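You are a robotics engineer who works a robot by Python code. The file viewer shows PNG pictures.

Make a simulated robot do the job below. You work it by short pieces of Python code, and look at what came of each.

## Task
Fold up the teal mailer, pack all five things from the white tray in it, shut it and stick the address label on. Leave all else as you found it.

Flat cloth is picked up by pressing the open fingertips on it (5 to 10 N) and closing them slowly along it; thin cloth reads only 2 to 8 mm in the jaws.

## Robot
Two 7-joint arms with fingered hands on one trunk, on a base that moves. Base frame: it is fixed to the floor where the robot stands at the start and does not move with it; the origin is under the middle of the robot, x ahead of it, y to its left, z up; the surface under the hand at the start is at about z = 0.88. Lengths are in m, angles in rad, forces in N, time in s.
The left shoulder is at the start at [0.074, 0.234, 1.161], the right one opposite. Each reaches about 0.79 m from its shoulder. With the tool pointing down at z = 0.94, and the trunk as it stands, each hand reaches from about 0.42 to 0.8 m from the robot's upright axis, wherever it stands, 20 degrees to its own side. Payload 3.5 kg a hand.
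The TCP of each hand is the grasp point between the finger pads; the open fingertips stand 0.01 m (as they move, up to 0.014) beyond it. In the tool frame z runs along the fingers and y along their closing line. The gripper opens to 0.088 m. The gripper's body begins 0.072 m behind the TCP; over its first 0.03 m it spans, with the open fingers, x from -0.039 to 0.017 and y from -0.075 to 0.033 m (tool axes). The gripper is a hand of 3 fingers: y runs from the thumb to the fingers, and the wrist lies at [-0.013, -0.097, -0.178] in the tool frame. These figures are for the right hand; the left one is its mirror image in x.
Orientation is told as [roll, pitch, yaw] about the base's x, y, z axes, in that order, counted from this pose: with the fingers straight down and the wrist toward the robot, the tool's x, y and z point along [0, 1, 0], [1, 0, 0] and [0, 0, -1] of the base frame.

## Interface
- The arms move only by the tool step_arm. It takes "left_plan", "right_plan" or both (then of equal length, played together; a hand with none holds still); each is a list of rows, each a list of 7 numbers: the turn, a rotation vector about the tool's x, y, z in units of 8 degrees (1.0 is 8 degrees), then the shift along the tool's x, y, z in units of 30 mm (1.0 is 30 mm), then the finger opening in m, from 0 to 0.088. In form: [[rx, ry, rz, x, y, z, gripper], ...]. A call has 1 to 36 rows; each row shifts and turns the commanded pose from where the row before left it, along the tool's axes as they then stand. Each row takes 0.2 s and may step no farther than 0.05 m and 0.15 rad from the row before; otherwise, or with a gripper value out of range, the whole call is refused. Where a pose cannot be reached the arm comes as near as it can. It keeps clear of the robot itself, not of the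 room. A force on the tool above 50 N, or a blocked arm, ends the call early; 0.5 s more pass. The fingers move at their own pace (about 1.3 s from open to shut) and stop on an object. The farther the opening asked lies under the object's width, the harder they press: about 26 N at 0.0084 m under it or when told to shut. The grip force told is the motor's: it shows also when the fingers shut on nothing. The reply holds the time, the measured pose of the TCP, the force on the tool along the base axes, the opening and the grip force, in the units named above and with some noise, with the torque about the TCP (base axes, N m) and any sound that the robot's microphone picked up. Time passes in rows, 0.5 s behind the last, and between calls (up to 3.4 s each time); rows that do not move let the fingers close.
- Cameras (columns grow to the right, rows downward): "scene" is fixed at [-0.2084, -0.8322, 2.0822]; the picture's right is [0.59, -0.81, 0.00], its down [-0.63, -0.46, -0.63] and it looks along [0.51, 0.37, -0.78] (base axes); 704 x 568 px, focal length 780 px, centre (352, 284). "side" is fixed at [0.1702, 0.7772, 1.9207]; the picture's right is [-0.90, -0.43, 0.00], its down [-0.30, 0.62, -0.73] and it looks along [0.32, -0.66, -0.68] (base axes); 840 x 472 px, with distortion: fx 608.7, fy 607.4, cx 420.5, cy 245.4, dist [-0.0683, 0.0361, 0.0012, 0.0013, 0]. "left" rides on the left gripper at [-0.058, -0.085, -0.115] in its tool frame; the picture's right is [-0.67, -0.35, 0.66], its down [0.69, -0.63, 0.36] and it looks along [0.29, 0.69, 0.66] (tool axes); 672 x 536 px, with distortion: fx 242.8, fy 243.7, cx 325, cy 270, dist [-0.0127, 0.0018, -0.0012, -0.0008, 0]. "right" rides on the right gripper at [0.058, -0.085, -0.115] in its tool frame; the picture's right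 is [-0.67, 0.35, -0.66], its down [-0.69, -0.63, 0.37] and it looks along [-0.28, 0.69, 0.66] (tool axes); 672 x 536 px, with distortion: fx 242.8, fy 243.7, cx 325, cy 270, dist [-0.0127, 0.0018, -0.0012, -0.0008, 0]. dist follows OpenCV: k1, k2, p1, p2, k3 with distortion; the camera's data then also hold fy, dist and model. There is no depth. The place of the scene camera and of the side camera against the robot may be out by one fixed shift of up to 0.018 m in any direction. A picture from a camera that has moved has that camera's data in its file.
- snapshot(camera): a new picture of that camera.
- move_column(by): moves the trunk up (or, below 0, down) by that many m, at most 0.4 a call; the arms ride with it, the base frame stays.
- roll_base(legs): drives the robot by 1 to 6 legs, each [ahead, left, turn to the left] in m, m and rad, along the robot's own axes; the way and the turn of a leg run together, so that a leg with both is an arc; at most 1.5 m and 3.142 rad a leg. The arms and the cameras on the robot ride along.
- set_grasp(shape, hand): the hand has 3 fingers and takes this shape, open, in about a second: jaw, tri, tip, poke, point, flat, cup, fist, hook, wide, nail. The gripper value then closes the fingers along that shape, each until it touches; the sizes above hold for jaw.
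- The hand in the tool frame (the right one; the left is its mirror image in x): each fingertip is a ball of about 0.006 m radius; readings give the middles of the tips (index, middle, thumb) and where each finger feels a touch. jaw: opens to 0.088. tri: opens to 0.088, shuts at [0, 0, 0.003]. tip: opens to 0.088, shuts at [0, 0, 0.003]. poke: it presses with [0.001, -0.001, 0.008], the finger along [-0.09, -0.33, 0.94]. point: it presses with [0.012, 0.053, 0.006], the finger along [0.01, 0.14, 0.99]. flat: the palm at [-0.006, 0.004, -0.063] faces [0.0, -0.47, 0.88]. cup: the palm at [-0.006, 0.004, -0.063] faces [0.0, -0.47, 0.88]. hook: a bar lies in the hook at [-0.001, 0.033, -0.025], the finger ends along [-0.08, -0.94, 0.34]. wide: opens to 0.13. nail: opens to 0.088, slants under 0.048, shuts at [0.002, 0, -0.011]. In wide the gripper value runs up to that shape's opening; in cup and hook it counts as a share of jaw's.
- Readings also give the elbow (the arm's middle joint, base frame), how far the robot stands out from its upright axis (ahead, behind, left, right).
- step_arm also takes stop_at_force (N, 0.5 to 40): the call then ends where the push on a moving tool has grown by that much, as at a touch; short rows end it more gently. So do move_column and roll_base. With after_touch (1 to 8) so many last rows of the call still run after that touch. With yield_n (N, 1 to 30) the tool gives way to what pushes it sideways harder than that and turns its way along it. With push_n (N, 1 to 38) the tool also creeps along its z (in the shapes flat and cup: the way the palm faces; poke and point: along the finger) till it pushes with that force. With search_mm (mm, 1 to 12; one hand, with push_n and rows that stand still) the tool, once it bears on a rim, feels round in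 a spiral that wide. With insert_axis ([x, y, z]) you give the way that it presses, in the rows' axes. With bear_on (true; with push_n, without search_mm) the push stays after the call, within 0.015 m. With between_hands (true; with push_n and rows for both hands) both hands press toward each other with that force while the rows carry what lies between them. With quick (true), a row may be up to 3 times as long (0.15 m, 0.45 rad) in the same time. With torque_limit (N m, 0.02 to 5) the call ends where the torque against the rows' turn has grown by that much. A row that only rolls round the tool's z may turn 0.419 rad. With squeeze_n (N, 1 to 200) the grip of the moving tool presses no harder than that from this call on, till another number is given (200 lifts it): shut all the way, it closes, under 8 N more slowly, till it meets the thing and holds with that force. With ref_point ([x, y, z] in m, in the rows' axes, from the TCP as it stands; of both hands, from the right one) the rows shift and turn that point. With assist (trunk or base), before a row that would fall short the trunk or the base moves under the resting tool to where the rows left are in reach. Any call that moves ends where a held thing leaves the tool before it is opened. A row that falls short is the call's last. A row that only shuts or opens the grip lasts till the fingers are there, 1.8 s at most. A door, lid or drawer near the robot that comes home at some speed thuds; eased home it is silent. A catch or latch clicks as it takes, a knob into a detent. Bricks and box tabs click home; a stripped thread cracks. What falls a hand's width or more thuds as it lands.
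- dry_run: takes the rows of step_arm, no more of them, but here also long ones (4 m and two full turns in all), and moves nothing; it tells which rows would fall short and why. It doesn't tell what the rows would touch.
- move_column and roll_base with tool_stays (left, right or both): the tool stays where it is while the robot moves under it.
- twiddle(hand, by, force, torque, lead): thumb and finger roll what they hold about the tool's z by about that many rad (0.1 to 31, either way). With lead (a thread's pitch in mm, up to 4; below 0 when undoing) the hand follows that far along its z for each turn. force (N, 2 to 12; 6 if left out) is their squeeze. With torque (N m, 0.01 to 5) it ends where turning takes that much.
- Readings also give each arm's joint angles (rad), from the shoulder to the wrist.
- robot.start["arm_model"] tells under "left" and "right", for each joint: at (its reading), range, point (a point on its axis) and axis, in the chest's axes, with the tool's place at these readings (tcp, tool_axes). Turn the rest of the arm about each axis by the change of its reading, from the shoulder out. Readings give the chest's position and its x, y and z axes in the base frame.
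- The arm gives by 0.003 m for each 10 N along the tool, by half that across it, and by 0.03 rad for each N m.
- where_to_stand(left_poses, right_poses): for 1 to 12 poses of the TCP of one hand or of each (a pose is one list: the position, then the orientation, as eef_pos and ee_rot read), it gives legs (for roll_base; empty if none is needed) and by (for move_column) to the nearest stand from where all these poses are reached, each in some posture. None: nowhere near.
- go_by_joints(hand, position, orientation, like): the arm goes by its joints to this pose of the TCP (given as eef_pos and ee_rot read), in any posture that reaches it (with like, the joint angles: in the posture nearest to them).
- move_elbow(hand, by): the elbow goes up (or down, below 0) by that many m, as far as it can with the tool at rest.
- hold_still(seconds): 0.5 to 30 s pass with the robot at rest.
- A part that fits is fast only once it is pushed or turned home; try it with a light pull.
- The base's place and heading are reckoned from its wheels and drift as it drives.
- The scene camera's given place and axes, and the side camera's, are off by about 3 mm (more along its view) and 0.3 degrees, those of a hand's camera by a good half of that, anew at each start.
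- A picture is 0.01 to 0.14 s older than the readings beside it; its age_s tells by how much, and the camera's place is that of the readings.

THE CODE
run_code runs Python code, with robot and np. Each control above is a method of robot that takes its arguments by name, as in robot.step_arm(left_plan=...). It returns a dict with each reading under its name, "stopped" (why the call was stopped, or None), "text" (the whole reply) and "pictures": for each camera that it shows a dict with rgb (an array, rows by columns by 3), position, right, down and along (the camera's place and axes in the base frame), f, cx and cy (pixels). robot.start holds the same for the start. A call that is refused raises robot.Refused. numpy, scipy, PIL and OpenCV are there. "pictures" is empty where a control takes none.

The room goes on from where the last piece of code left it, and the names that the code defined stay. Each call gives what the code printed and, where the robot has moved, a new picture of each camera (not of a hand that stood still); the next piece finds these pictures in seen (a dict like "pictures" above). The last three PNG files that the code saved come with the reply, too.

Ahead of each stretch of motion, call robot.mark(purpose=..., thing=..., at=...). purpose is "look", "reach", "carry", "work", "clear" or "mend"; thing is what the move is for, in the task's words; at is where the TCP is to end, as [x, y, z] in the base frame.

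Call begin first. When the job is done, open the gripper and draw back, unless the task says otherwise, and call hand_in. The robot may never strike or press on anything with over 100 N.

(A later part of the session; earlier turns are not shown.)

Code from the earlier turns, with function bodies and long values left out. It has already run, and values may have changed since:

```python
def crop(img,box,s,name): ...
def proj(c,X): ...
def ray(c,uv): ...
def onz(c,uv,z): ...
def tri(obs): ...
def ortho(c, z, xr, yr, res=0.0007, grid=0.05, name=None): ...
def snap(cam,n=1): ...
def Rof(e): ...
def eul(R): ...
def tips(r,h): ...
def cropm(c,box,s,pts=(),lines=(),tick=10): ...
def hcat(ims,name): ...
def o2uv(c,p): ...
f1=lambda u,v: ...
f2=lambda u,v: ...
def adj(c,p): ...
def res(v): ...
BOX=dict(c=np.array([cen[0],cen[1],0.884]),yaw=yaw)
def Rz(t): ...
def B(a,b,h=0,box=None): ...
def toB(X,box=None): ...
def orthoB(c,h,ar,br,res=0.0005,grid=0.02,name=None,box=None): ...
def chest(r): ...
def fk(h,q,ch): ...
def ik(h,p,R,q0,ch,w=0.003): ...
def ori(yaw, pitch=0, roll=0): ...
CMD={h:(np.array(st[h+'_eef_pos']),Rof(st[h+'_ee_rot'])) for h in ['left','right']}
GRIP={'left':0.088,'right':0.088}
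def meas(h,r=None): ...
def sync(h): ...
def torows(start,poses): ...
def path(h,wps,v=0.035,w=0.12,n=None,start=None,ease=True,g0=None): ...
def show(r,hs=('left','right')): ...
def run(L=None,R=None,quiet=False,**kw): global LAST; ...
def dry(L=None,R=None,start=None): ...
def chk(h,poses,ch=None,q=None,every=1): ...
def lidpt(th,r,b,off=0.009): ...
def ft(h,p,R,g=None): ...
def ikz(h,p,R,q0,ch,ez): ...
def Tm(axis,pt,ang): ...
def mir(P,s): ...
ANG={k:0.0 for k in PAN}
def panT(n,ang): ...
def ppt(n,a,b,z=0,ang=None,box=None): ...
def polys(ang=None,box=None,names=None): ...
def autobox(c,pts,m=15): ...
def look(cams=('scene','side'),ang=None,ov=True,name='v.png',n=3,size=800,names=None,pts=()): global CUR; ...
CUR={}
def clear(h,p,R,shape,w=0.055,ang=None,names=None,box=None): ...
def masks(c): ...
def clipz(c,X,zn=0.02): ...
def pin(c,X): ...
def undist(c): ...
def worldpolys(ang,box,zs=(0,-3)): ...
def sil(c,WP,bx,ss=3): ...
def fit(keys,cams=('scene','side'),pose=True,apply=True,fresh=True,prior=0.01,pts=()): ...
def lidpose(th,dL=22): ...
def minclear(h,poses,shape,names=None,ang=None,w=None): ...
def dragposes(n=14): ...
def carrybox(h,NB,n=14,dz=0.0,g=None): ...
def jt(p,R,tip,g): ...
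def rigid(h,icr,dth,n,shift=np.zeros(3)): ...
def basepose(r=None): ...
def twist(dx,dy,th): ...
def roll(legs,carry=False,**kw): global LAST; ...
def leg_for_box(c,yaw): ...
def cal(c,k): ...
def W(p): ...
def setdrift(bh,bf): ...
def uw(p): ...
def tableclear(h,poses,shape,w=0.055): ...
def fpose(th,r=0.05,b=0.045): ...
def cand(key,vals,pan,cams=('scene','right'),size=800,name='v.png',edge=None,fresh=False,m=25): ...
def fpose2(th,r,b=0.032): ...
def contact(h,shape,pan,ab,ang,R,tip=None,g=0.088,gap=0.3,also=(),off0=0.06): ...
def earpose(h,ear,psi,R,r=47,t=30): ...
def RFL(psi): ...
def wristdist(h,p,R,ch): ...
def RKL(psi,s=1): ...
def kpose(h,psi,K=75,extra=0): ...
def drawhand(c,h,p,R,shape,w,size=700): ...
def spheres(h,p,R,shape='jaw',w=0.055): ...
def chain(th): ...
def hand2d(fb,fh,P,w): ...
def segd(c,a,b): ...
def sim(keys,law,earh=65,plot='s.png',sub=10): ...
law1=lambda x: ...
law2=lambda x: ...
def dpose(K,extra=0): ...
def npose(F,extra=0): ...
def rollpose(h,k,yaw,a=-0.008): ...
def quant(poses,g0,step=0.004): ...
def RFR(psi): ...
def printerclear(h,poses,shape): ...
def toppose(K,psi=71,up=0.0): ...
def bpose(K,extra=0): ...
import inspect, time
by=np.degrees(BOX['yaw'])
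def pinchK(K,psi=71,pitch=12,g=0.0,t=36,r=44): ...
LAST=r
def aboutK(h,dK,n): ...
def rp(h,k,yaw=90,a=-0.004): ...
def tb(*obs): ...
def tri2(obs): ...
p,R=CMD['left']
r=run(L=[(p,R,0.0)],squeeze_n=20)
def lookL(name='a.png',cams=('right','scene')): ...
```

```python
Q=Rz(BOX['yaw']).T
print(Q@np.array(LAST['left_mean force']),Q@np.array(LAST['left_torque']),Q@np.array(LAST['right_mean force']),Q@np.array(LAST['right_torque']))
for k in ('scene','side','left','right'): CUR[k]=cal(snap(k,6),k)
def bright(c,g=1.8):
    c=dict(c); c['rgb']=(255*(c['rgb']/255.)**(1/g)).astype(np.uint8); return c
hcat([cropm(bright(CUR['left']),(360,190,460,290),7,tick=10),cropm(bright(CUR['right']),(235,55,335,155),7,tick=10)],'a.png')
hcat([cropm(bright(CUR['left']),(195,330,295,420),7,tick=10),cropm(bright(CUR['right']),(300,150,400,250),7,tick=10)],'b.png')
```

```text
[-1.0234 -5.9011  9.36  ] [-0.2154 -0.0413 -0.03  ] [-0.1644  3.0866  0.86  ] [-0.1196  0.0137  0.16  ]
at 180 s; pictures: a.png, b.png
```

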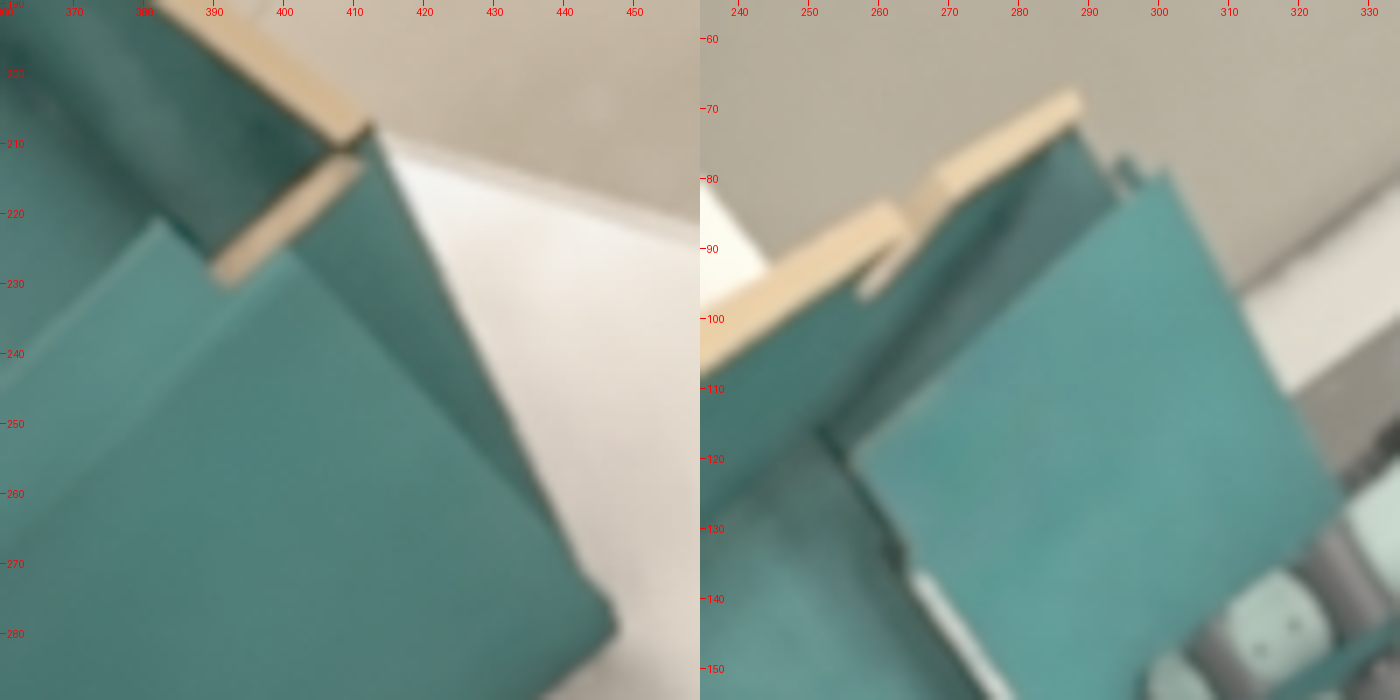

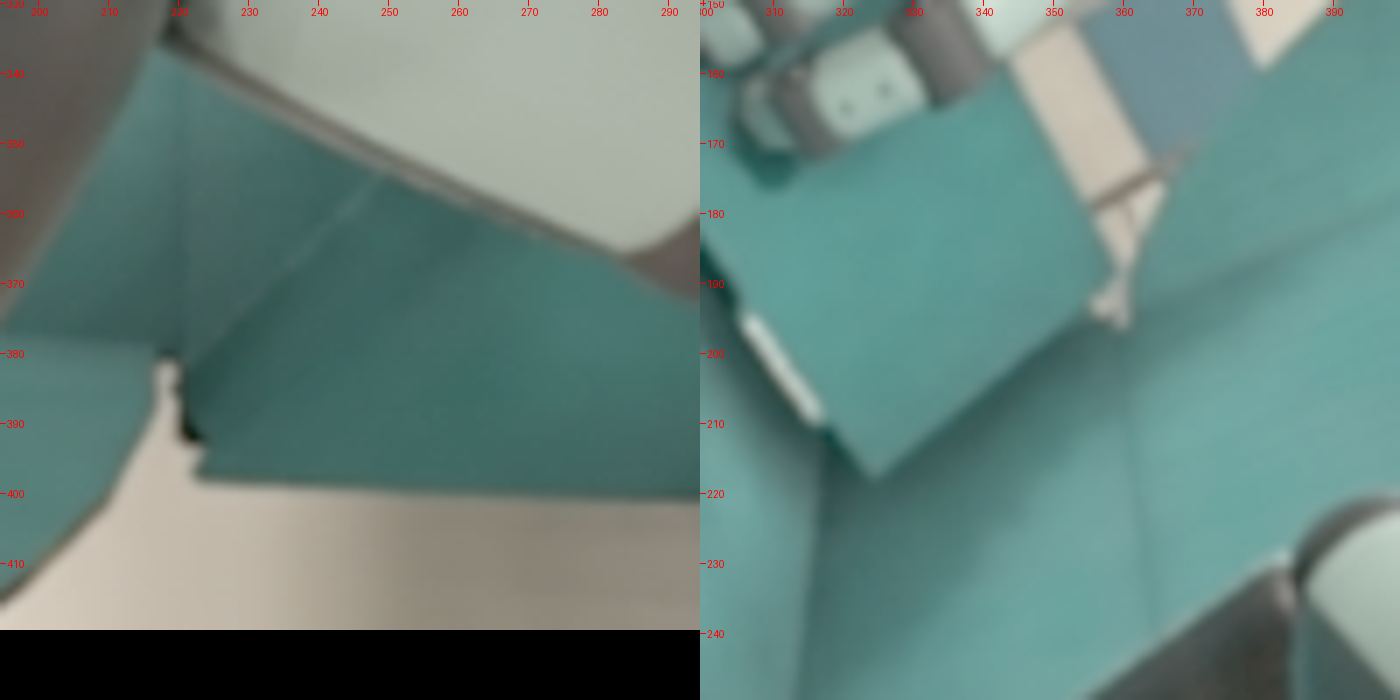

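```python
def ona(k,uv,a):
    o,d=ray(CUR[k],uv); ob=toB(o); db=Rz(BOX['yaw']).T@d; t=(a-ob[0])/db[0]; return (ob+t*db)*1000
print('cams',toB(CUR['left']['position']),toB(CUR['right']['position']))
for nm,obs in dict(otop=[('left',(400.3,224.3)),('right',(294.5,76.5))],stop=[('left',(382,220.3)),('right',(301,78.5))],
    Fin=[('left',(407.5,210.5)),('right',(289.3,71.5))],Fout=[('left',(412,206.5)),('right',(287.7,66.8))],
    otopb=[('left',(221.7,397.8)),('right',(355,194))],stopb=[('left',(220.5,382)),('right',(359,188.5))]).items():
    p,e=tri2(obs); print(nm,(toB(p)*1000).round(1),e)
for nm,uv in dict(otopb=(221.7,397.8),scr=(223.5,392.5),stopb=(220.5,382),stop2=(249,355)).items(): print(nm,[ona('left',uv,a).round(1) for a in ((0.071,0.074) if nm!='stop2' else (0.04,0.05))])
for nm,uv in dict(botb=(301,401),).items(): print(nm,(toB(onz(CUR['left'],uv,0.882))*1000).round(1))
print('botf',(toB(onz(CUR['left'],(447.7,279.5),0.882))*1000).round(1))
```

```text
cams [-0.0644  0.1864  0.147 ] [-0.0754 -0.2092  0.1163]
otop [-69.9 105.8  63.7] [array([ 0.5, -0.5]), array([0.2, 0.3])]
stop [-65.4 101.2  69.2] [array([ 0.2, -0.2]), array([0.1, 0.1])]
Fin [-76.2 101.4  62.4] [array([-0.,  0.]), array([-0., -0.])]
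Fout [-79.3 102.1  63. ] [array([ 1. , -1.2]), array([0.3, 0.8])]
otopb [ 77.9 105.1  61.2] [array([ 3.8, -0.4]), array([1.7, 0. ])]
stopb [ 70.1 100.   68.6] [array([ 0.6, -0. ]), array([ 0.3, -0. ])]
otopb [array([ 71. , 109.4,  67.8]), array([ 74. , 107.7,  66. ])]
scr [array([ 71. , 106. ,  66.5]), array([ 74. , 104.3,  64.8])]
stopb [array([71. , 99.5, 68.4]), array([74. , 97.5, 66.7])]
stop2 [array([ 40. , 100.7,  68.6]), array([50. , 92.5, 61.1])]
botb [ 75.3 105.3  -2. ]
botf [-68.  105.1  -2. ]
at 180 s; pictures: none, as the robot has not moved
```

```python
BOX['c']=B(0.003,-0.0035,0)
print(toB(CMD['left'][0]),toB(tips(LAST,'left')))
p,R=CMD['left']; db=B(0,1,0)-B(0,0,0)
PL=[(p-db*0.003,R,0.0),(p-db*0.005,R,0.0)]+[(p-db*0.005,R,0.0)]*4
r=run(L=PL,squeeze_n=26)
print(toB(tips(r,'left')).round(4)); print(Q@np.array(LAST['left_mean force']))
lookL(cams=('right','left'))
```

```text
[-0.009   0.1051  0.0315] [[-0.0139  0.0782  0.0352]
 [ 0.0017  0.0769  0.0341]
 [-0.0097  0.1171  0.0346]]
t 181.0 stopped: None
left pos [0.4529 0.0958 0.9189] box [-0.0099  0.0989  0.0349] err [-0.0014 -0.0004  0.0034] rot err 0.005 F [-0.7, -2.4, 7.1] w 0.0312 gf 5.2
right pos [ 0.3578 -0.0982  0.9223] box [ 0.0238 -0.1145  0.0383] err [-0.0011  0.0032  0.0002] rot err 0.012 F [1.1, 2.8, 1.4] w 0.0044 gf 12.0
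  | left_mean force: [-0.95, -1.54, 7.55]
  | left_touch: [[-0.005, 0.0181, 0.0052], [0.0109, 0.0194, 0.0073], [0.0006, -0.0129, 0.0023]]
  | right_mean force: [0.71, 2.63, 1.19]
  | right_touch: [[0.0028, -0.0038, 0.0008], [-0.0109, 0.0042, 0.0034], [0.0008, -0.0069, 0.0026]]
  | left joints allow a turn about the tool's z of: [0.524, -2.793]
  | stops so far: 2, the hardest at 52 N
[[-0.0147  0.0774  0.0325]
 [ 0.0004  0.0761  0.0327]
 [-0.0099  0.1168  0.0323]]
[ 0.1081 -1.8062  7.55  ]
at 181 s; pictures: scene, side, a.png
```

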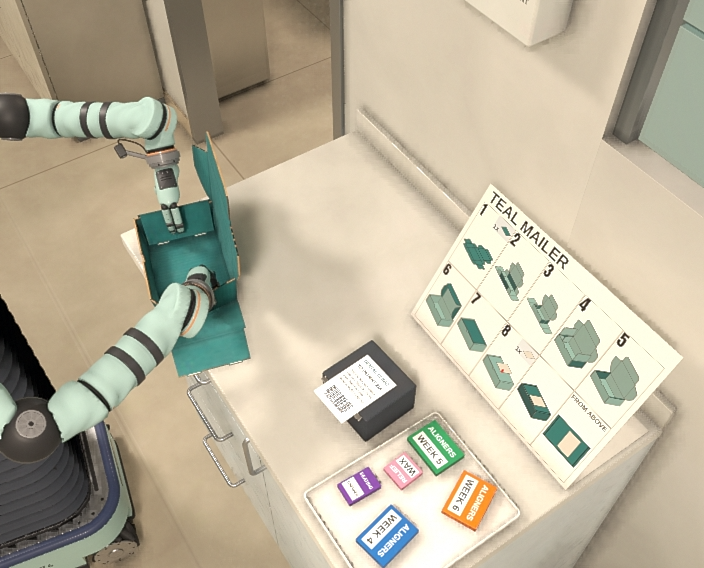

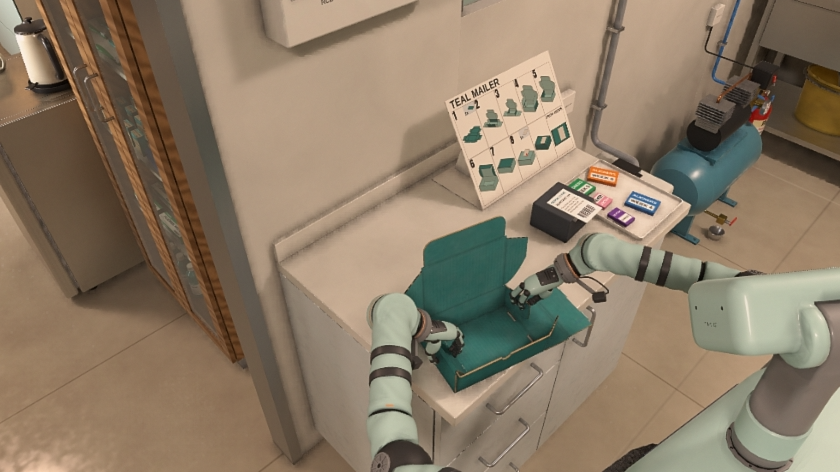

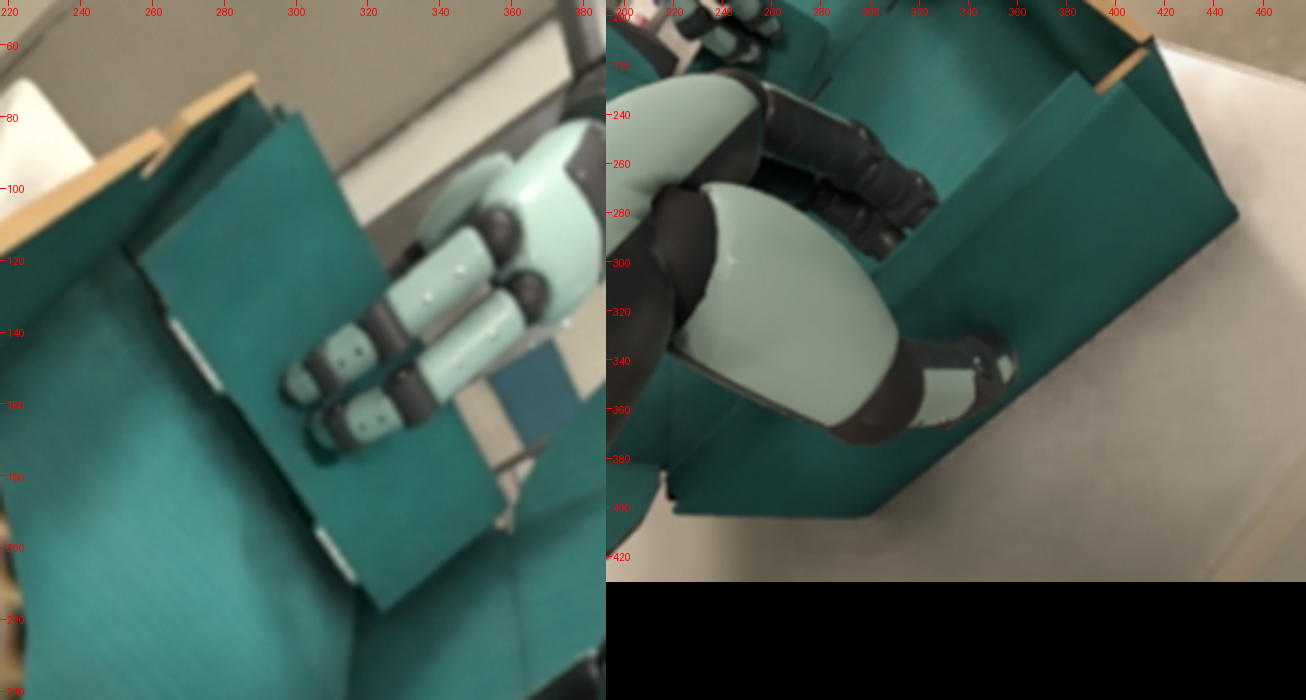

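```python
R=ori(by-90,14); p=B(-0.009,0.0985,0.029)
print(clear('left',p,R,'jaw',0.031,names=['dL','lid','base']))
PL=path('left',[(p,R,0.036)],v=0.01,w=0.09,g0=0.036,ease=False)
r=run(L=PL,quiet=True); print(len(PL),r['stopped'],r['left_grip_width'],r['left_ft_force'])
r=run(L=[(p,R,0.0)]*4,squeeze_n=200)
print(toB(tips(r,'left')).round(4)); print(Q@np.array(LAST['left_mean force']))
lookL(cams=('right','left'))
```

```text
{'dL': (25.0, 0), 'lid': (65.1, 16), 'base': (17.1, 28)}
3 None 0.0348 [-0.7, -1.2, 2.4]
t 184.1 stopped: None
left pos [0.4549 0.0938 0.9119] box [-0.0071  0.0984  0.0279] err [ 0.0015 -0.0011 -0.0011] rot err 0.004 F [0.1, -2.2, -0.8] w 0.0255 gf 26.0
right pos [ 0.3585 -0.0994  0.9233] box [ 0.0251 -0.1151  0.0393] err [-0.0004  0.002   0.0012] rot err 0.011 F [0.7, 2.0, 1.1] w 0.0042 gf 12.4
  | left_mean force: [-0.35, -0.63, 0.58]
  | left_touch: [[-0.0056, 0.0179, 0.0041], [0.0088, 0.0177, 0.0022], [0.0003, -0.0079, 0.0025]]
  | right_mean force: [0.39, 2.03, 1.16]
  | right_touch: [[0.0039, -0.0055, -0.0004], [-0.0111, 0.0016, 0.0022], [0.0015, -0.0073, 0.0014]]
  | left joints allow a turn about the tool's z of: [0.524, -2.793]
  | stops so far: 2, the hardest at 52 N
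[[-0.0119  0.0778  0.0299]
 [ 0.0008  0.0774  0.0305]
 [-0.0072  0.1085  0.0237]]
[ 0.0758 -0.7167  0.58  ]
at 184 s; pictures: scene, left, side, a.png
```

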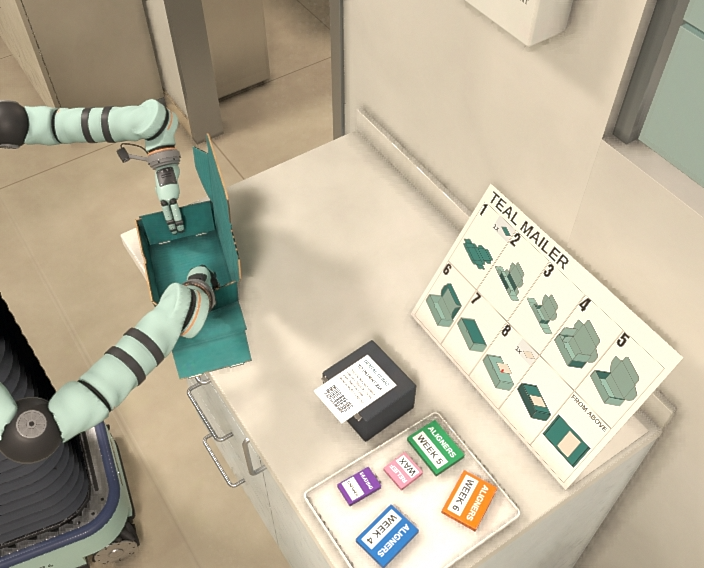

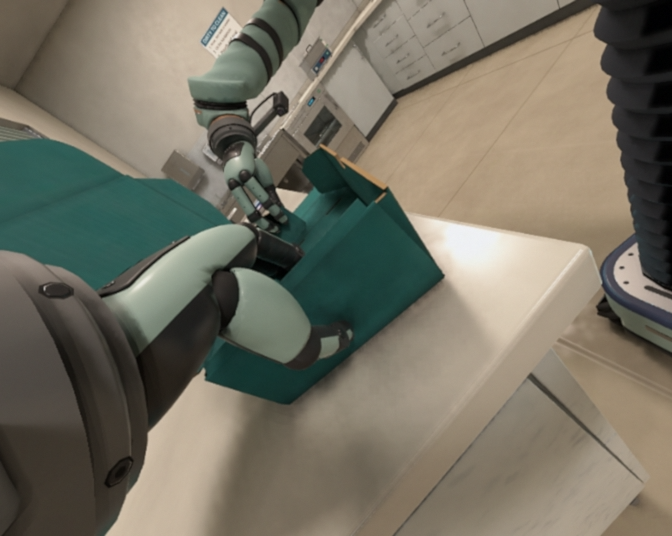

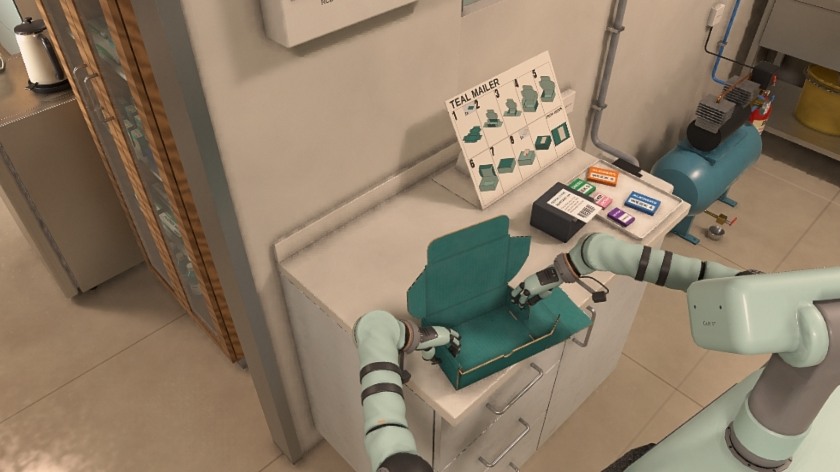

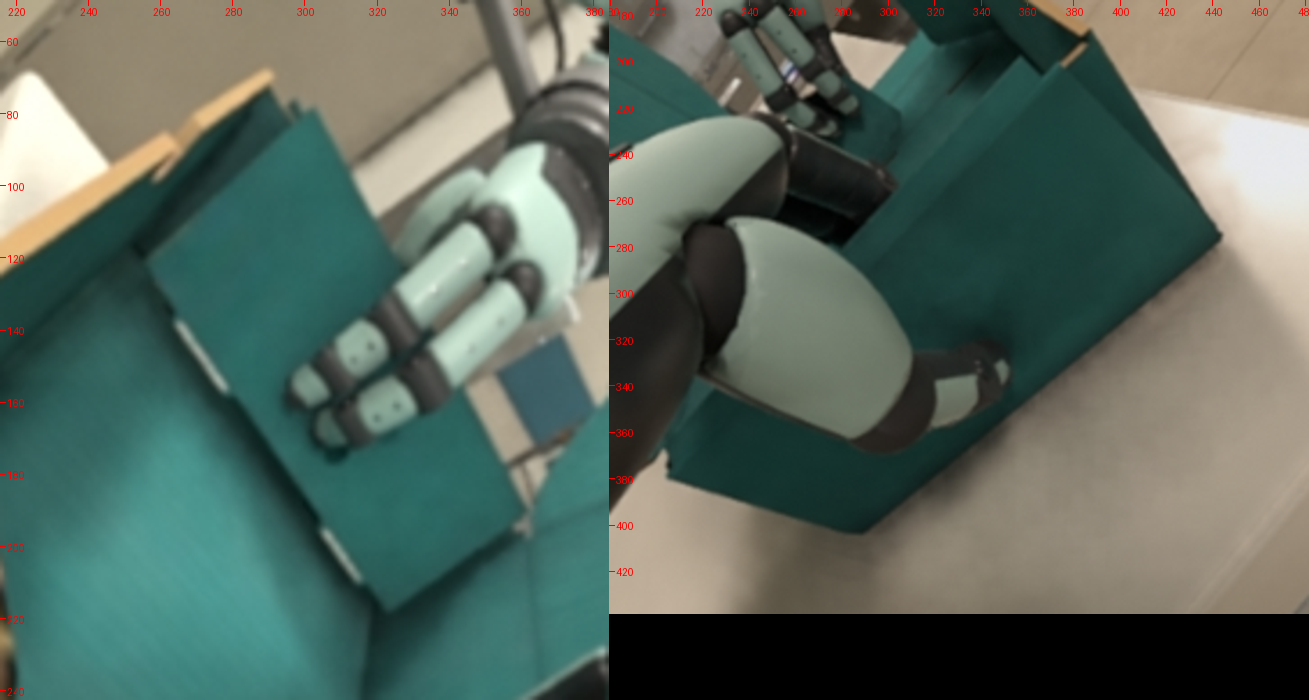

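```python
for k in ('scene','side','left','right'): CUR[k]=cal(snap(k,6),k)
hcat([cropm(bright(CUR['left']),(350,165,450,285),6.5,tick=10),cropm(bright(CUR['right']),(235,55,335,175),6.5,tick=10)],'a.png')
hcat([cropm(bright(CUR['left']),(195,330,305,420),7,tick=10),cropm(bright(CUR['right']),(300,150,400,250),7,tick=10)],'b.png')
```

```text
at 184 s; pictures: a.png, b.png
```

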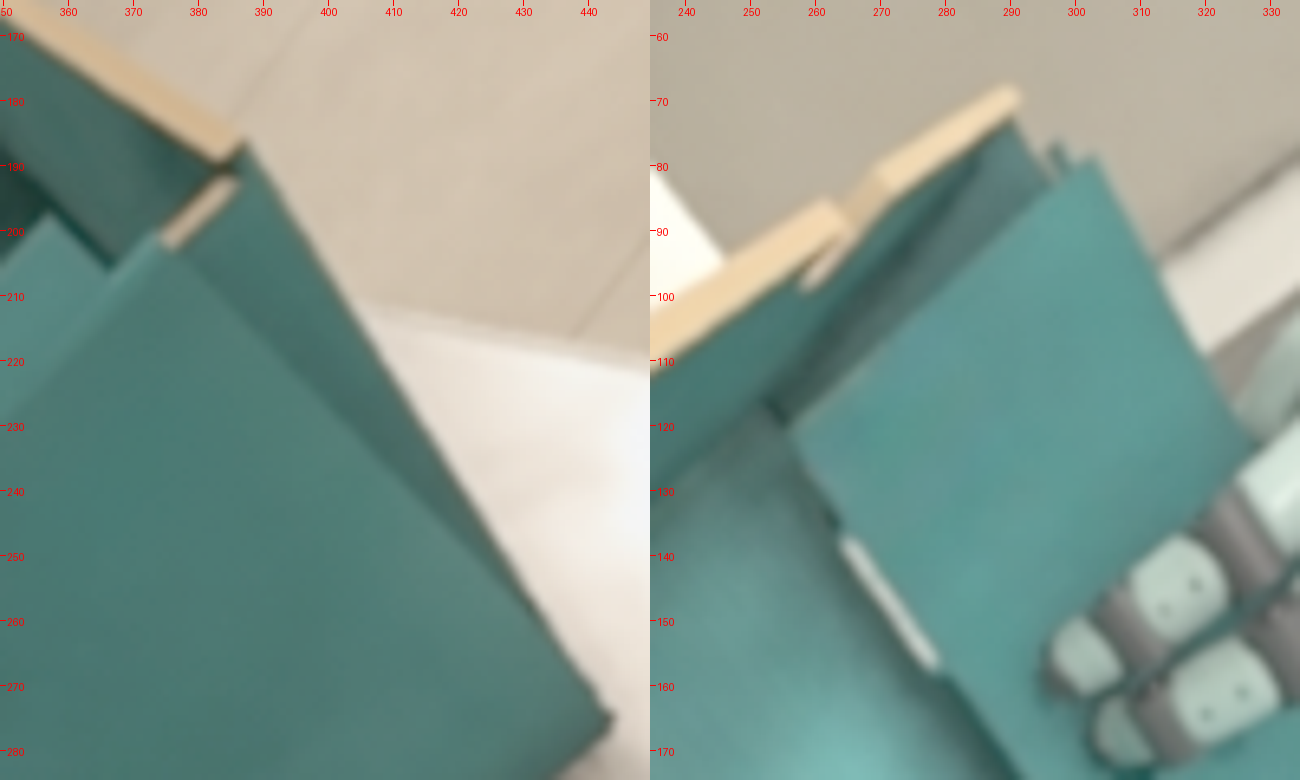

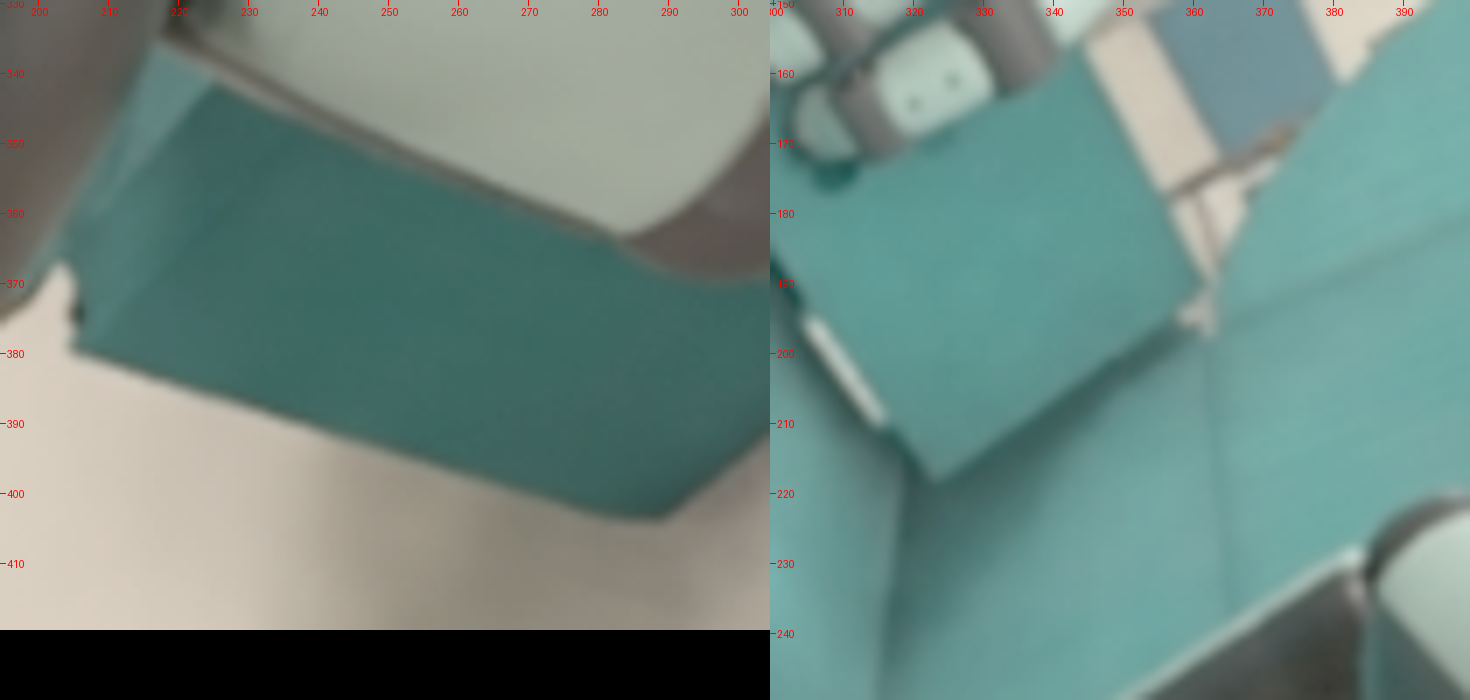

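```python
for nm,obs in dict(otop=[('left',(373.3,199.7)),('right',(297,76.3))],stop=[('left',(357.5,197)),('right',(302.7,78.3))],
    Fin=[('left',(383,190)),('right',(291.5,71))],Fout=[('left',(386.5,185.5)),('right',(290,67.3))],
    otopb=[('left',(204.3,379.8)),('right',(357,194.5))],stopb=[('left',(205,368)),('right',(361.7,190))]).items():
    p,e=tri2(obs); print(nm,(toB(p)*1000).round(1),e)
print('botb',(toB(onz(CUR['left'],(289,403.5),0.882))*1000).round(1),'botf',(toB(onz(CUR['left'],(443.7,275),0.882))*1000).round(1))
print('bf',ona('right',(256,120.3),-0.065),ona('right',(256,120.3),-0.067))
for h in (0.010,0.013,0.016): print(h,(toB(onz(CUR['right'],(256,120.3),0.884+h))*1000).round(1),(toB(onz(CUR['right'],(323,218.3),0.884+h))*1000).round(1))
print(toB(onz(CUR['right'],(319,217),0.884))*1000)
```

```text
otop [-70.7 106.8  68.2] [array([ 0.8, -0.8]), array([0.3, 0.5])]
stop [-66.7 103.   72.8] [array([ 0.4, -0.4]), array([0.1, 0.3])]
Fin [-76.8 103.5  66.4] [array([ 1. , -1.3]), array([0.3, 0.8])]
Fout [-79.5 103.5  66.7] [array([ 1.5, -2.2]), array([0.5, 1.3])]
otopb [ 73.9 103.3  64.9] [array([1.9, 0.2]), array([ 0.8, -0.1])]
stopb [ 68.8 100.1  71.1] [array([-2.7, -0.3]), array([-1.2,  0.2])]
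botb [ 75.9 100.4  -2. ] botf [-69.5 101.5  -2. ]
bf [-65.      74.4062  16.8103] [-67.      30.3695  32.6936]
0.01 [-64.1  93.3  10. ] [73.9 87.9 10. ]
0.013 [-64.5  85.   13. ] [69.7 79.8 13. ]
0.016 [-64.9  76.7  16. ] [65.5 71.6 16. ]
[ 77.6745 104.4874   0.    ]
at 184 s; pictures: none, as the robot has not moved
```

```python
ANG.update(oL=90,sL=35,iL=120,F=82,K=86,eKL=92)
BOX['c']=B(0.0015,-0.003,0)
def handdist(pl,pr,sl='jaw',sr='flat',wl=0.03,wr=0.088):
    c1,r1=spheres('left',pl[0],pl[1],sl,wl); c2,r2=spheres('right',pr[0],pr[1],sr,wr)
    d=np.linalg.norm(c1[:,None]-c2[None],axis=2)-r1[:,None]-r2[None]; i,j=np.unravel_index(d.argmin(),d.shape); return round(d.min()*1000,1),int(i),int(j)
print('ridge',toB(ppt('sL',-50,180.5,-3)))
PLd=(CMD['left'][0]+[0,0,-0.006],CMD['left'][1],0.0)
for yaw,pit,a0 in [(65,18,-0.045),(70,16,-0.047),(60,16,-0.043),(75,16,-0.05)]:
    RP=ori(by+yaw,pit)
    for h in np.arange(0.09,0.06,-0.0005):
        ps=ft('right',B(a0,0.116,h),RP,0.088)
        if min(v[0] for v in clear('right',ps[0],RP,'flat',names=['sL','iL']).values())<=0: break
    lo=(ps[0]-[0,0,0.008],RP)
    print(yaw,pit,round(h,4),toB(ps[0]).round(3),{k:v for k,v in clear('right',lo[0],RP,'flat').items() if v[0]<20},'hands',handdist(PLd,lo,wl=0.025),handdist(PLd,lo,wl=0.06))
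    chk('right',[ps])
```

```text
ridge [-0.05    0.1051  0.0699]
65 18 0.0725 [-0.077  0.048  0.032] {'F': (6.8, 7), 'eFL': (-1.6, 17), 'oL': (-0.7, 10), 'sL': (-7.5, 10), 'iL': (-7.2, 10)} hands (np.float64(9.7), 6, 17) (np.float64(10.2), 5, 17)
0 err 0.000 0.00 [ 0.58  0.48 -0.68  1.78  1.16 -1.02  0.07] elbow [-0.023 -0.078  1.006]
70 16 0.072 [-0.073  0.044  0.034] {'F': (8.5, 8), 'eFL': (-1.6, 17), 'oL': (-0.7, 11), 'sL': (-7.6, 10), 'iL': (-7.8, 10)} hands (np.float64(10.8), 6, 17) (np.float64(11.2), 5, 17)
0 err 0.000 0.00 [ 0.68  0.56 -0.77  1.73  1.32 -0.98 -0.  ] elbow [-0.01  -0.102  1.033]
60 16 0.0715 [-0.081  0.05   0.033] {'F': (7.0, 8), 'eFL': (-2.4, 17), 'oL': (-1.7, 10), 'sL': (-7.7, 17), 'iL': (-7.7, 17)} hands (np.float64(8.8), 6, 17) (np.float64(9.5), 6, 17)
0 err 0.000 0.00 [ 0.54  0.42 -0.64  1.83  1.04 -1.14  0.22] elbow [-0.024 -0.06   0.992]
75 16 0.072 [-0.07   0.042  0.034] {'F': (8.6, 8), 'eFL': (-1.4, 17), 'oL': (-1.4, 11), 'sL': (-6.5, 10), 'iL': (-6.8, 10)} hands (np.float64(12.5), 6, 16) (np.float64(12.5), 6, 16)
0 err 0.000 0.00 [ 0.76  0.61 -0.84  1.68  1.48 -0.91 -0.16] elbow [-0.001 -0.116  1.052]
at 184 s; pictures: none, as the robot has not moved
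```

```python
RP=ori(by+68,17); PRESS=ft('right',B(-0.046,0.109,0.076),RP,0.088)
pre=(PRESS[0]+B(0,-0.008,0.05)-B(0,0,0),RP,0.088)
p0,R0_=CMD['right']; up=R0_@np.array([0,0,-1.0])
P1=[(p0,R0_,0.024)]*2+path('right',[(p0+np.array([0,0,0.035])+up*0.005,R0_,0.04),(B(-0.012,-0.08,0.098),ori(by+72,14),0.07),pre],v=0.035,g0=0.024)
P1=quant(P1,0.0)
print(len(P1),minclear('right',P1[3:],'jaw'),minclear('right',P1[5:],'jaw'),[handdist(CMD['left'],q,sr='jaw',wl=0.025,wr=q[2])[0] for q in P1[-4:]],handdist(CMD['left'],pre,wl=0.025),minclear('right',[pre],'flat'))
chk('right',P1,every=4)
```

```text
11 (3.8, 'F', 'sphere', 28, 'row', 6) (3.8, 'F', 'sphere', 28, 'row', 4) [np.float64(67.6), np.float64(47.8), np.float64(33.2), np.float64(25.9)] (np.float64(19.4), 4, 18) (50.8, 'sL', 'sphere', 11, 'row', 0)
0 err 0.000 0.00 [ 0.73  0.84 -0.71  1.46  1.88 -0.89 -0.8 ] elbow [-0.048 -0.158  1.088]
4 err 0.000 0.00 [ 0.82  0.93 -0.74  1.57  1.93 -0.96 -0.56] elbow [-0.047 -0.174  1.12 ]
8 err 0.000 0.00 [ 0.84  0.84 -0.86  1.84  1.51 -0.88  0.04] elbow [-0.025 -0.161  1.105]
10 err 0.000 0.00 [ 0.83  0.74 -0.87  1.87  1.33 -0.9   0.21] elbow [-0.01  -0.144  1.086]
at 184 s; pictures: none, as the robot has not moved
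```

```python
pre=(PRESS[0]+B(0,-0.010,0.068)-B(0,0,0),RP,0.088)
P1=[(p0,R0_,0.024)]*2+path('right',[(p0+np.array([0,0,0.04])+up*0.005,R0_,0.04),(B(-0.008,-0.085,0.108),ori(by+72,14),0.06),pre],v=0.035,g0=0.024)
P1=quant(P1,0.0)
print(len(P1),minclear('right',P1[5:],'jaw'),[handdist(CMD['left'],q,sr='jaw',wl=0.025,wr=q[2])[0] for q in P1[-4:]],handdist(CMD['left'],pre,wl=0.025))
assert minclear('right',P1[6:],'jaw')[0]>12
pl,Rl=CMD['left']
PL=[(pl-[0,0,0.003],Rl,0.0),(pl-[0,0,0.006],Rl,0.0)]
robot.mark(purpose='reach',thing='teal mailer, top of the left wall',at=[float(x) for x in PRESS[0]])
r=run(L=PL,R=P1)
r=robot.set_grasp(shape='flat',hand='right'); LAST=r; GRIP['right']=0.088; show(r)
for k in ('scene','side','left','right'): CUR[k]=cal(snap(k,4),k)
L=polys(ANG,names=['iL','sL','oL','F'])
ims=[]
for k in ('right','left'):
    c=CUR[k]; bx=autobox(c,polys(ANG,names=['iL','sL','oL']),25); s=760/max(bx[2]-bx[0],bx[3]-bx[1]); ims.append(cropm(bright(c,1.4),bx,s,lines=L,tick=20))
hcat(ims,'c.png')
```

```text
11 (18.6, 'F', 'sphere', 28, 'row', 4) [np.float64(77.9), np.float64(57.9), np.float64(41.7), np.float64(35.4)] (np.float64(33.6), 4, 18)
t 186.8 stopped: None
left pos [0.4554 0.0936 0.9085] box [-0.0081  0.1016  0.0245] err [ 0.002  -0.0013  0.0015] rot err 0.004 F [-1.0, -0.3, 5.8] w 0.0249 gf 25.6
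right pos [0.359  0.0762 0.989 ] box [-0.077   0.0319  0.105 ] err [-0.0003  0.0041  0.0004] rot err 0.011 F [0.5, -0.6, 0.6] w 0.0851 gf 0.0
  | left_touch: [[-0.0048, 0.0179, 0.0034], [0.009, 0.0182, 0.003], [-0.0003, -0.0087, 0.0022]]
  | left joints allow a turn about the tool's z of: [0.524, -2.269]
  | right joints allow a turn about the tool's z of: [1.92, -4.189]
  | stops so far: 2, the hardest at 52 N
t 187.7 stopped: None
left pos [0.4554 0.0934 0.9085] box [-0.008   0.1014  0.0245] err [ 0.002  -0.0015  0.0015] rot err 0.004 F [-1.3, -0.6, 6.0] w 0.0249 gf 25.9
right pos [0.3589 0.0758 0.9889] box [-0.0768  0.0315  0.1049] err [-0.0004  0.0037  0.0003] rot err 0.011 F [0.6, -0.2, 0.0] w 0.0 gf 0.1
  | left_touch: [[-0.005, 0.0183, 0.0024], [0.0088, 0.0177, 0.0034], [-0.0013, -0.0087, 0.0024]]
  | stops so far: 2, the hardest at 52 N
at 188 s; pictures: scene, right, side, c.png
```

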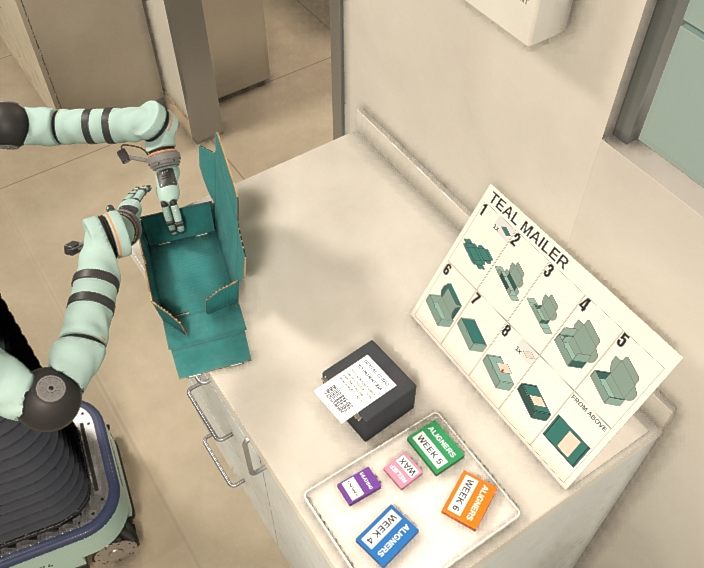

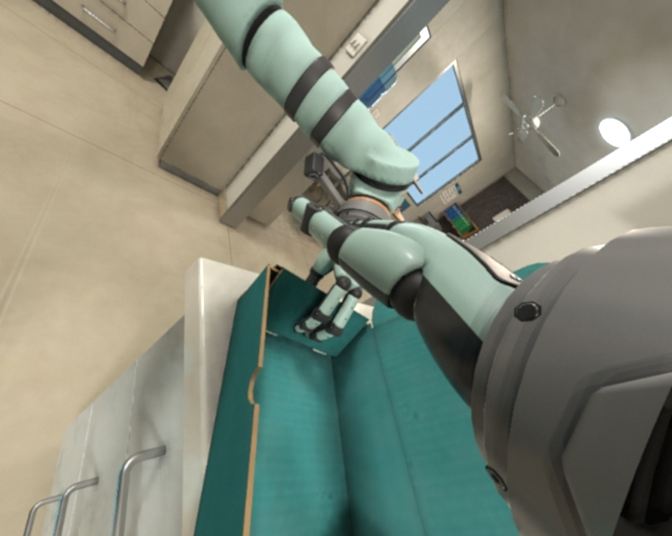

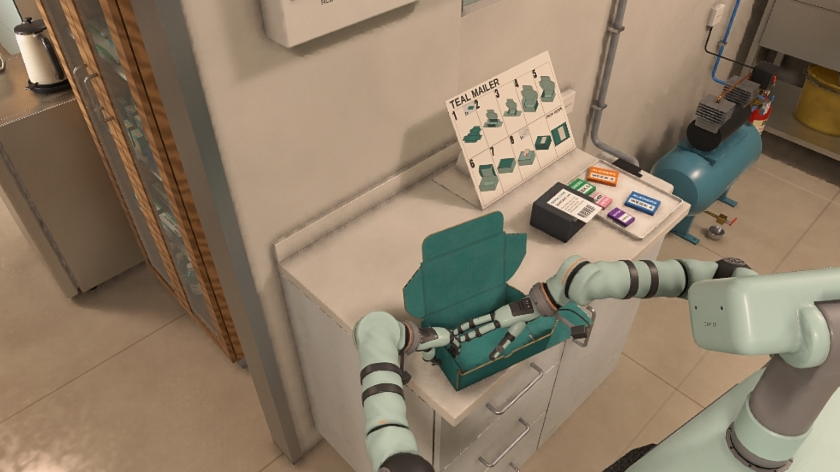

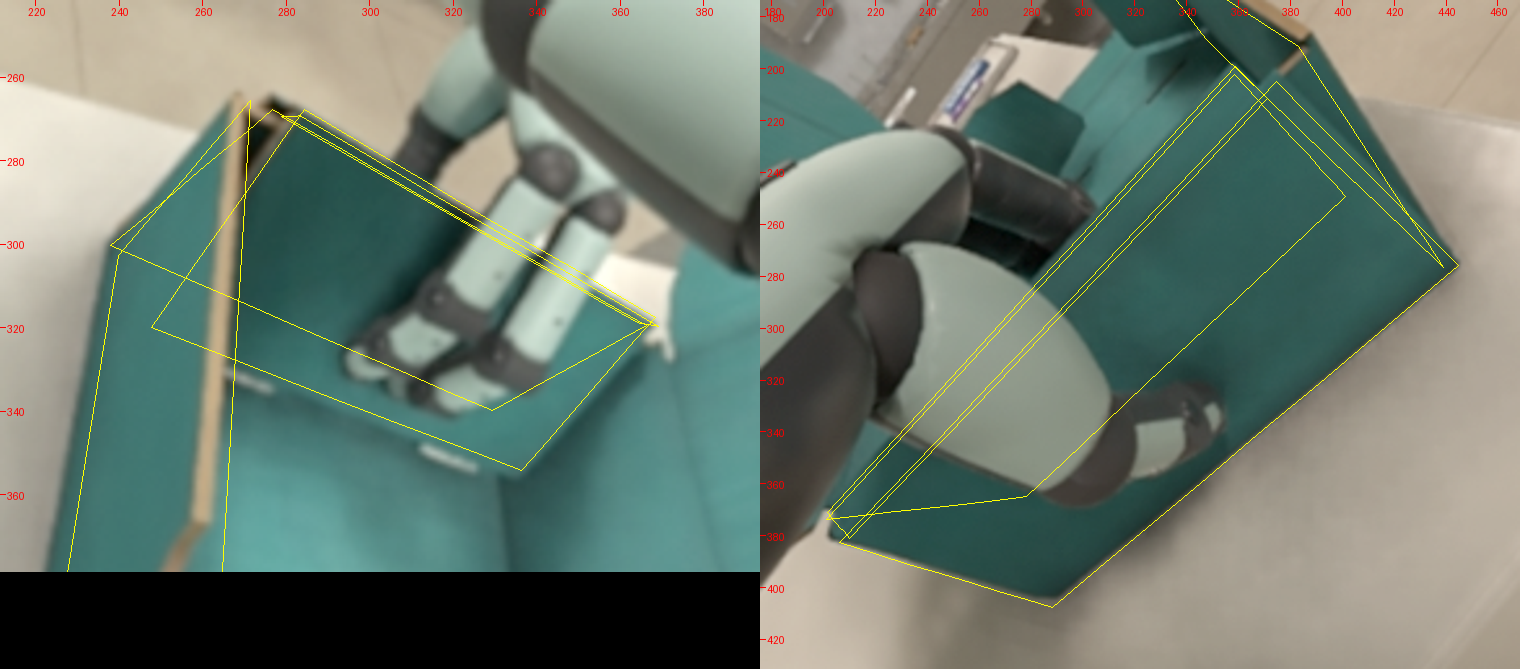

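```python
T=ft('right',B(-0.046,0.107,0.0735),RP,0.088)
P2=path('right',[(T[0]+[0,0,0.02],RP,0.088),T],v=0.02)
robot.mark(purpose='work',thing='teal mailer, top of the left wall',at=[float(x) for x in T[0]])
r=run(R=P2)
print(toB(tips(r,'right')).round(4))
lookL(cams=('right','left'))
```

```text
t 189.4 stopped: None
left pos [0.4554 0.0933 0.9086] box [-0.0079  0.1013  0.0246] err [ 0.002  -0.0016  0.0016] rot err 0.005 F [-0.7, 0.5, 5.6] w 0.0249 gf 25.6
right pos [0.3628 0.0793 0.9177] box [-0.0756  0.0366  0.0337] err [-0.0011  0.0006 -0.0004] rot err 0.011 F [0.2, 0.6, 0.2] w 0.0 gf 0.1
  | left_touch: [[-0.0051, 0.0176, 0.003], [0.0089, 0.0178, 0.0035], [-0.0009, -0.0081, 0.0018]]
  | right joints allow a turn about the tool's z of: [1.745, -4.189]
  | stops so far: 2, the hardest at 52 N
[[-0.0579  0.1074  0.0754]
 [-0.0381  0.1082  0.075 ]
 [-0.095   0.0811  0.0838]]
at 189 s; pictures: scene, right, side, a.png
```

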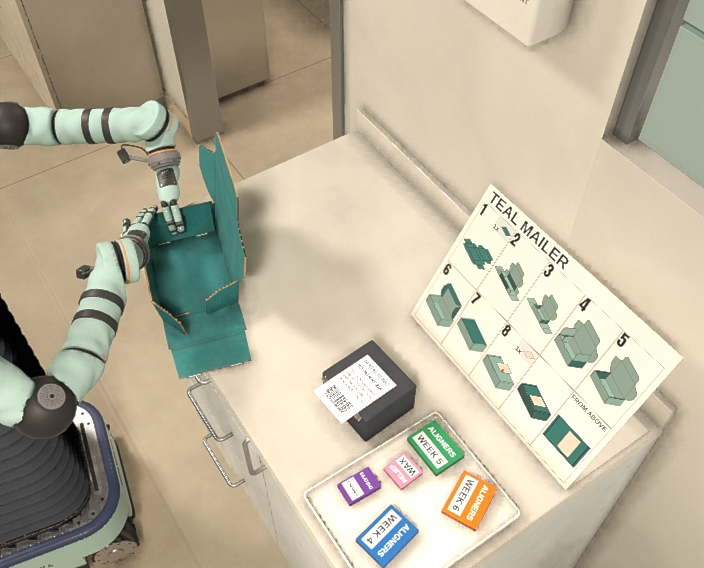

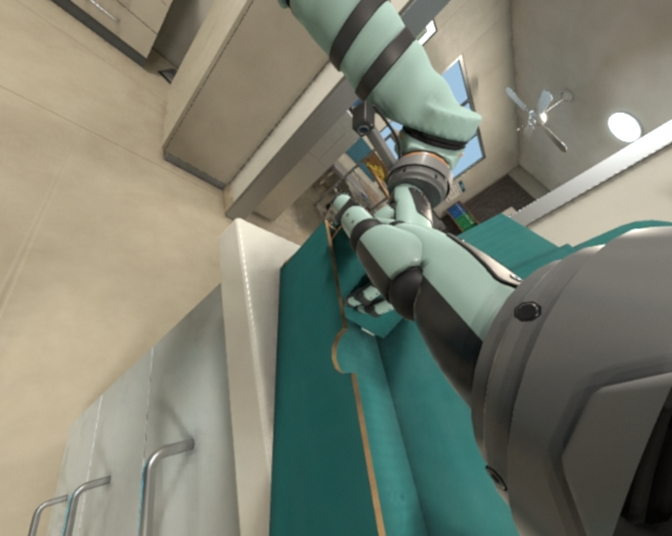

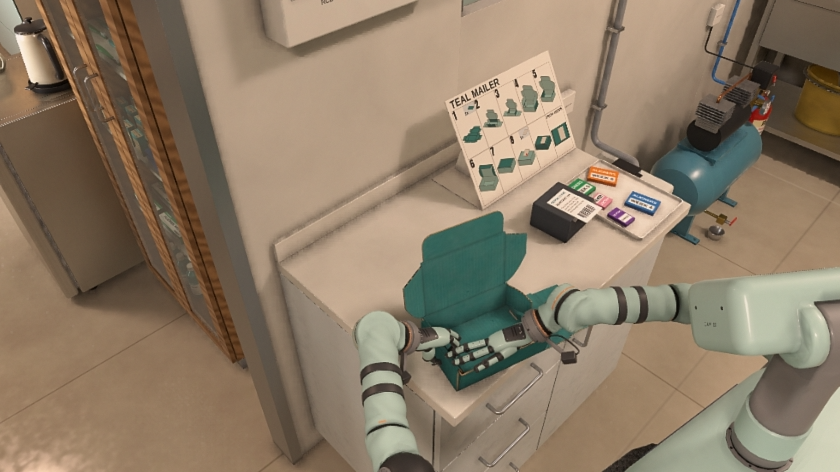

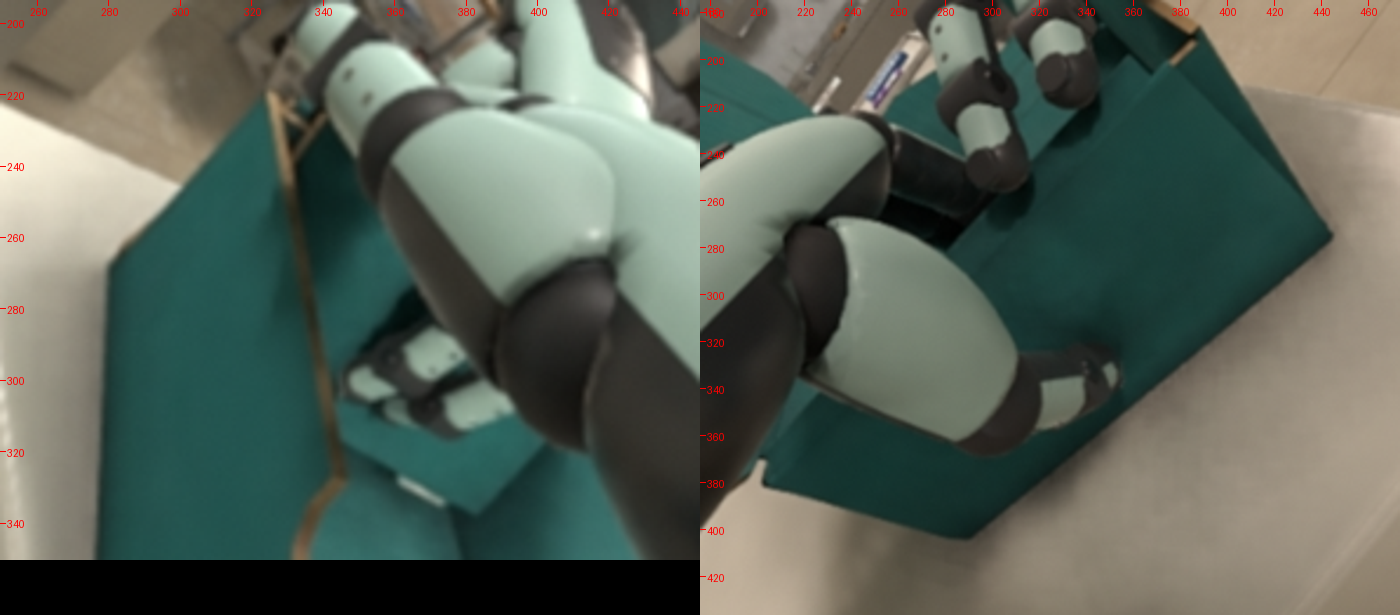

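```python
pr=CMD['right'][0]; pl,Rl=CMD['left']; db=B(0,1,0)-B(0,0,0); ey=Rl[:,1]
PR=[(pr+[0,0,-d]-db*e,RP,0.088) for d,e in ((0.003,0),(0.006,0.0005),(0.009,0.001),(0.011,0.0015),(0.0125,0.002),(0.0135,0.0025),(0.014,0.003),(0.014,0.003))]
PL=[(pl,Rl,0.0)]*3+[(pl+ey*s+[0,0,u],Rl,g) for s,u,g in ((0.0,0.002,0.032),(0.002,0.003,0.036),(0.004,0.004,0.040),(0.006,0.005,0.044),(0.006,0.005,0.044))]
r=run(L=PL,R=PR)
print(toB(tips(r,'right')).round(4),toB(tips(r,'left')).round(4))
lookL(cams=('right','left'))
```

```text
t 191.5 stopped: None
left pos [0.4513 0.0886 0.9126] box [-0.0086  0.0951  0.0286] err [ 0.0013 -0.0016 -0.0009] rot err 0.005 F [-1.2, -0.6, -0.7] w 0.0514 gf 0.1
right pos [0.3616 0.079  0.9069] box [-0.0765  0.0357  0.0229] err [-0.0005  0.0028  0.0028] rot err 0.009 F [3.6, 1.9, 6.1] w 0.0805 gf 0.1
  | left_touch: [-, [0.0087, 0.0313, 0.0047], -]
  | right_touch: [[0.0094, 0.078, -0.0234], [-0.0096, 0.0849, -0.0208], -]
  | left joints allow a turn about the tool's z of: [0.524, -2.793]
  | right joints allow a turn about the tool's z of: [1.571, -4.189]
  | stops so far: 2, the hardest at 52 N
[[-0.0598  0.1064  0.0703]
 [-0.0381  0.1086  0.0692]
 [-0.0959  0.0794  0.0736]] [[-0.015   0.06    0.0351]
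 [ 0.0005  0.0603  0.0345]
 [-0.0092  0.1238  0.0195]]
at 192 s; pictures: scene, right, left, side, a.png
```

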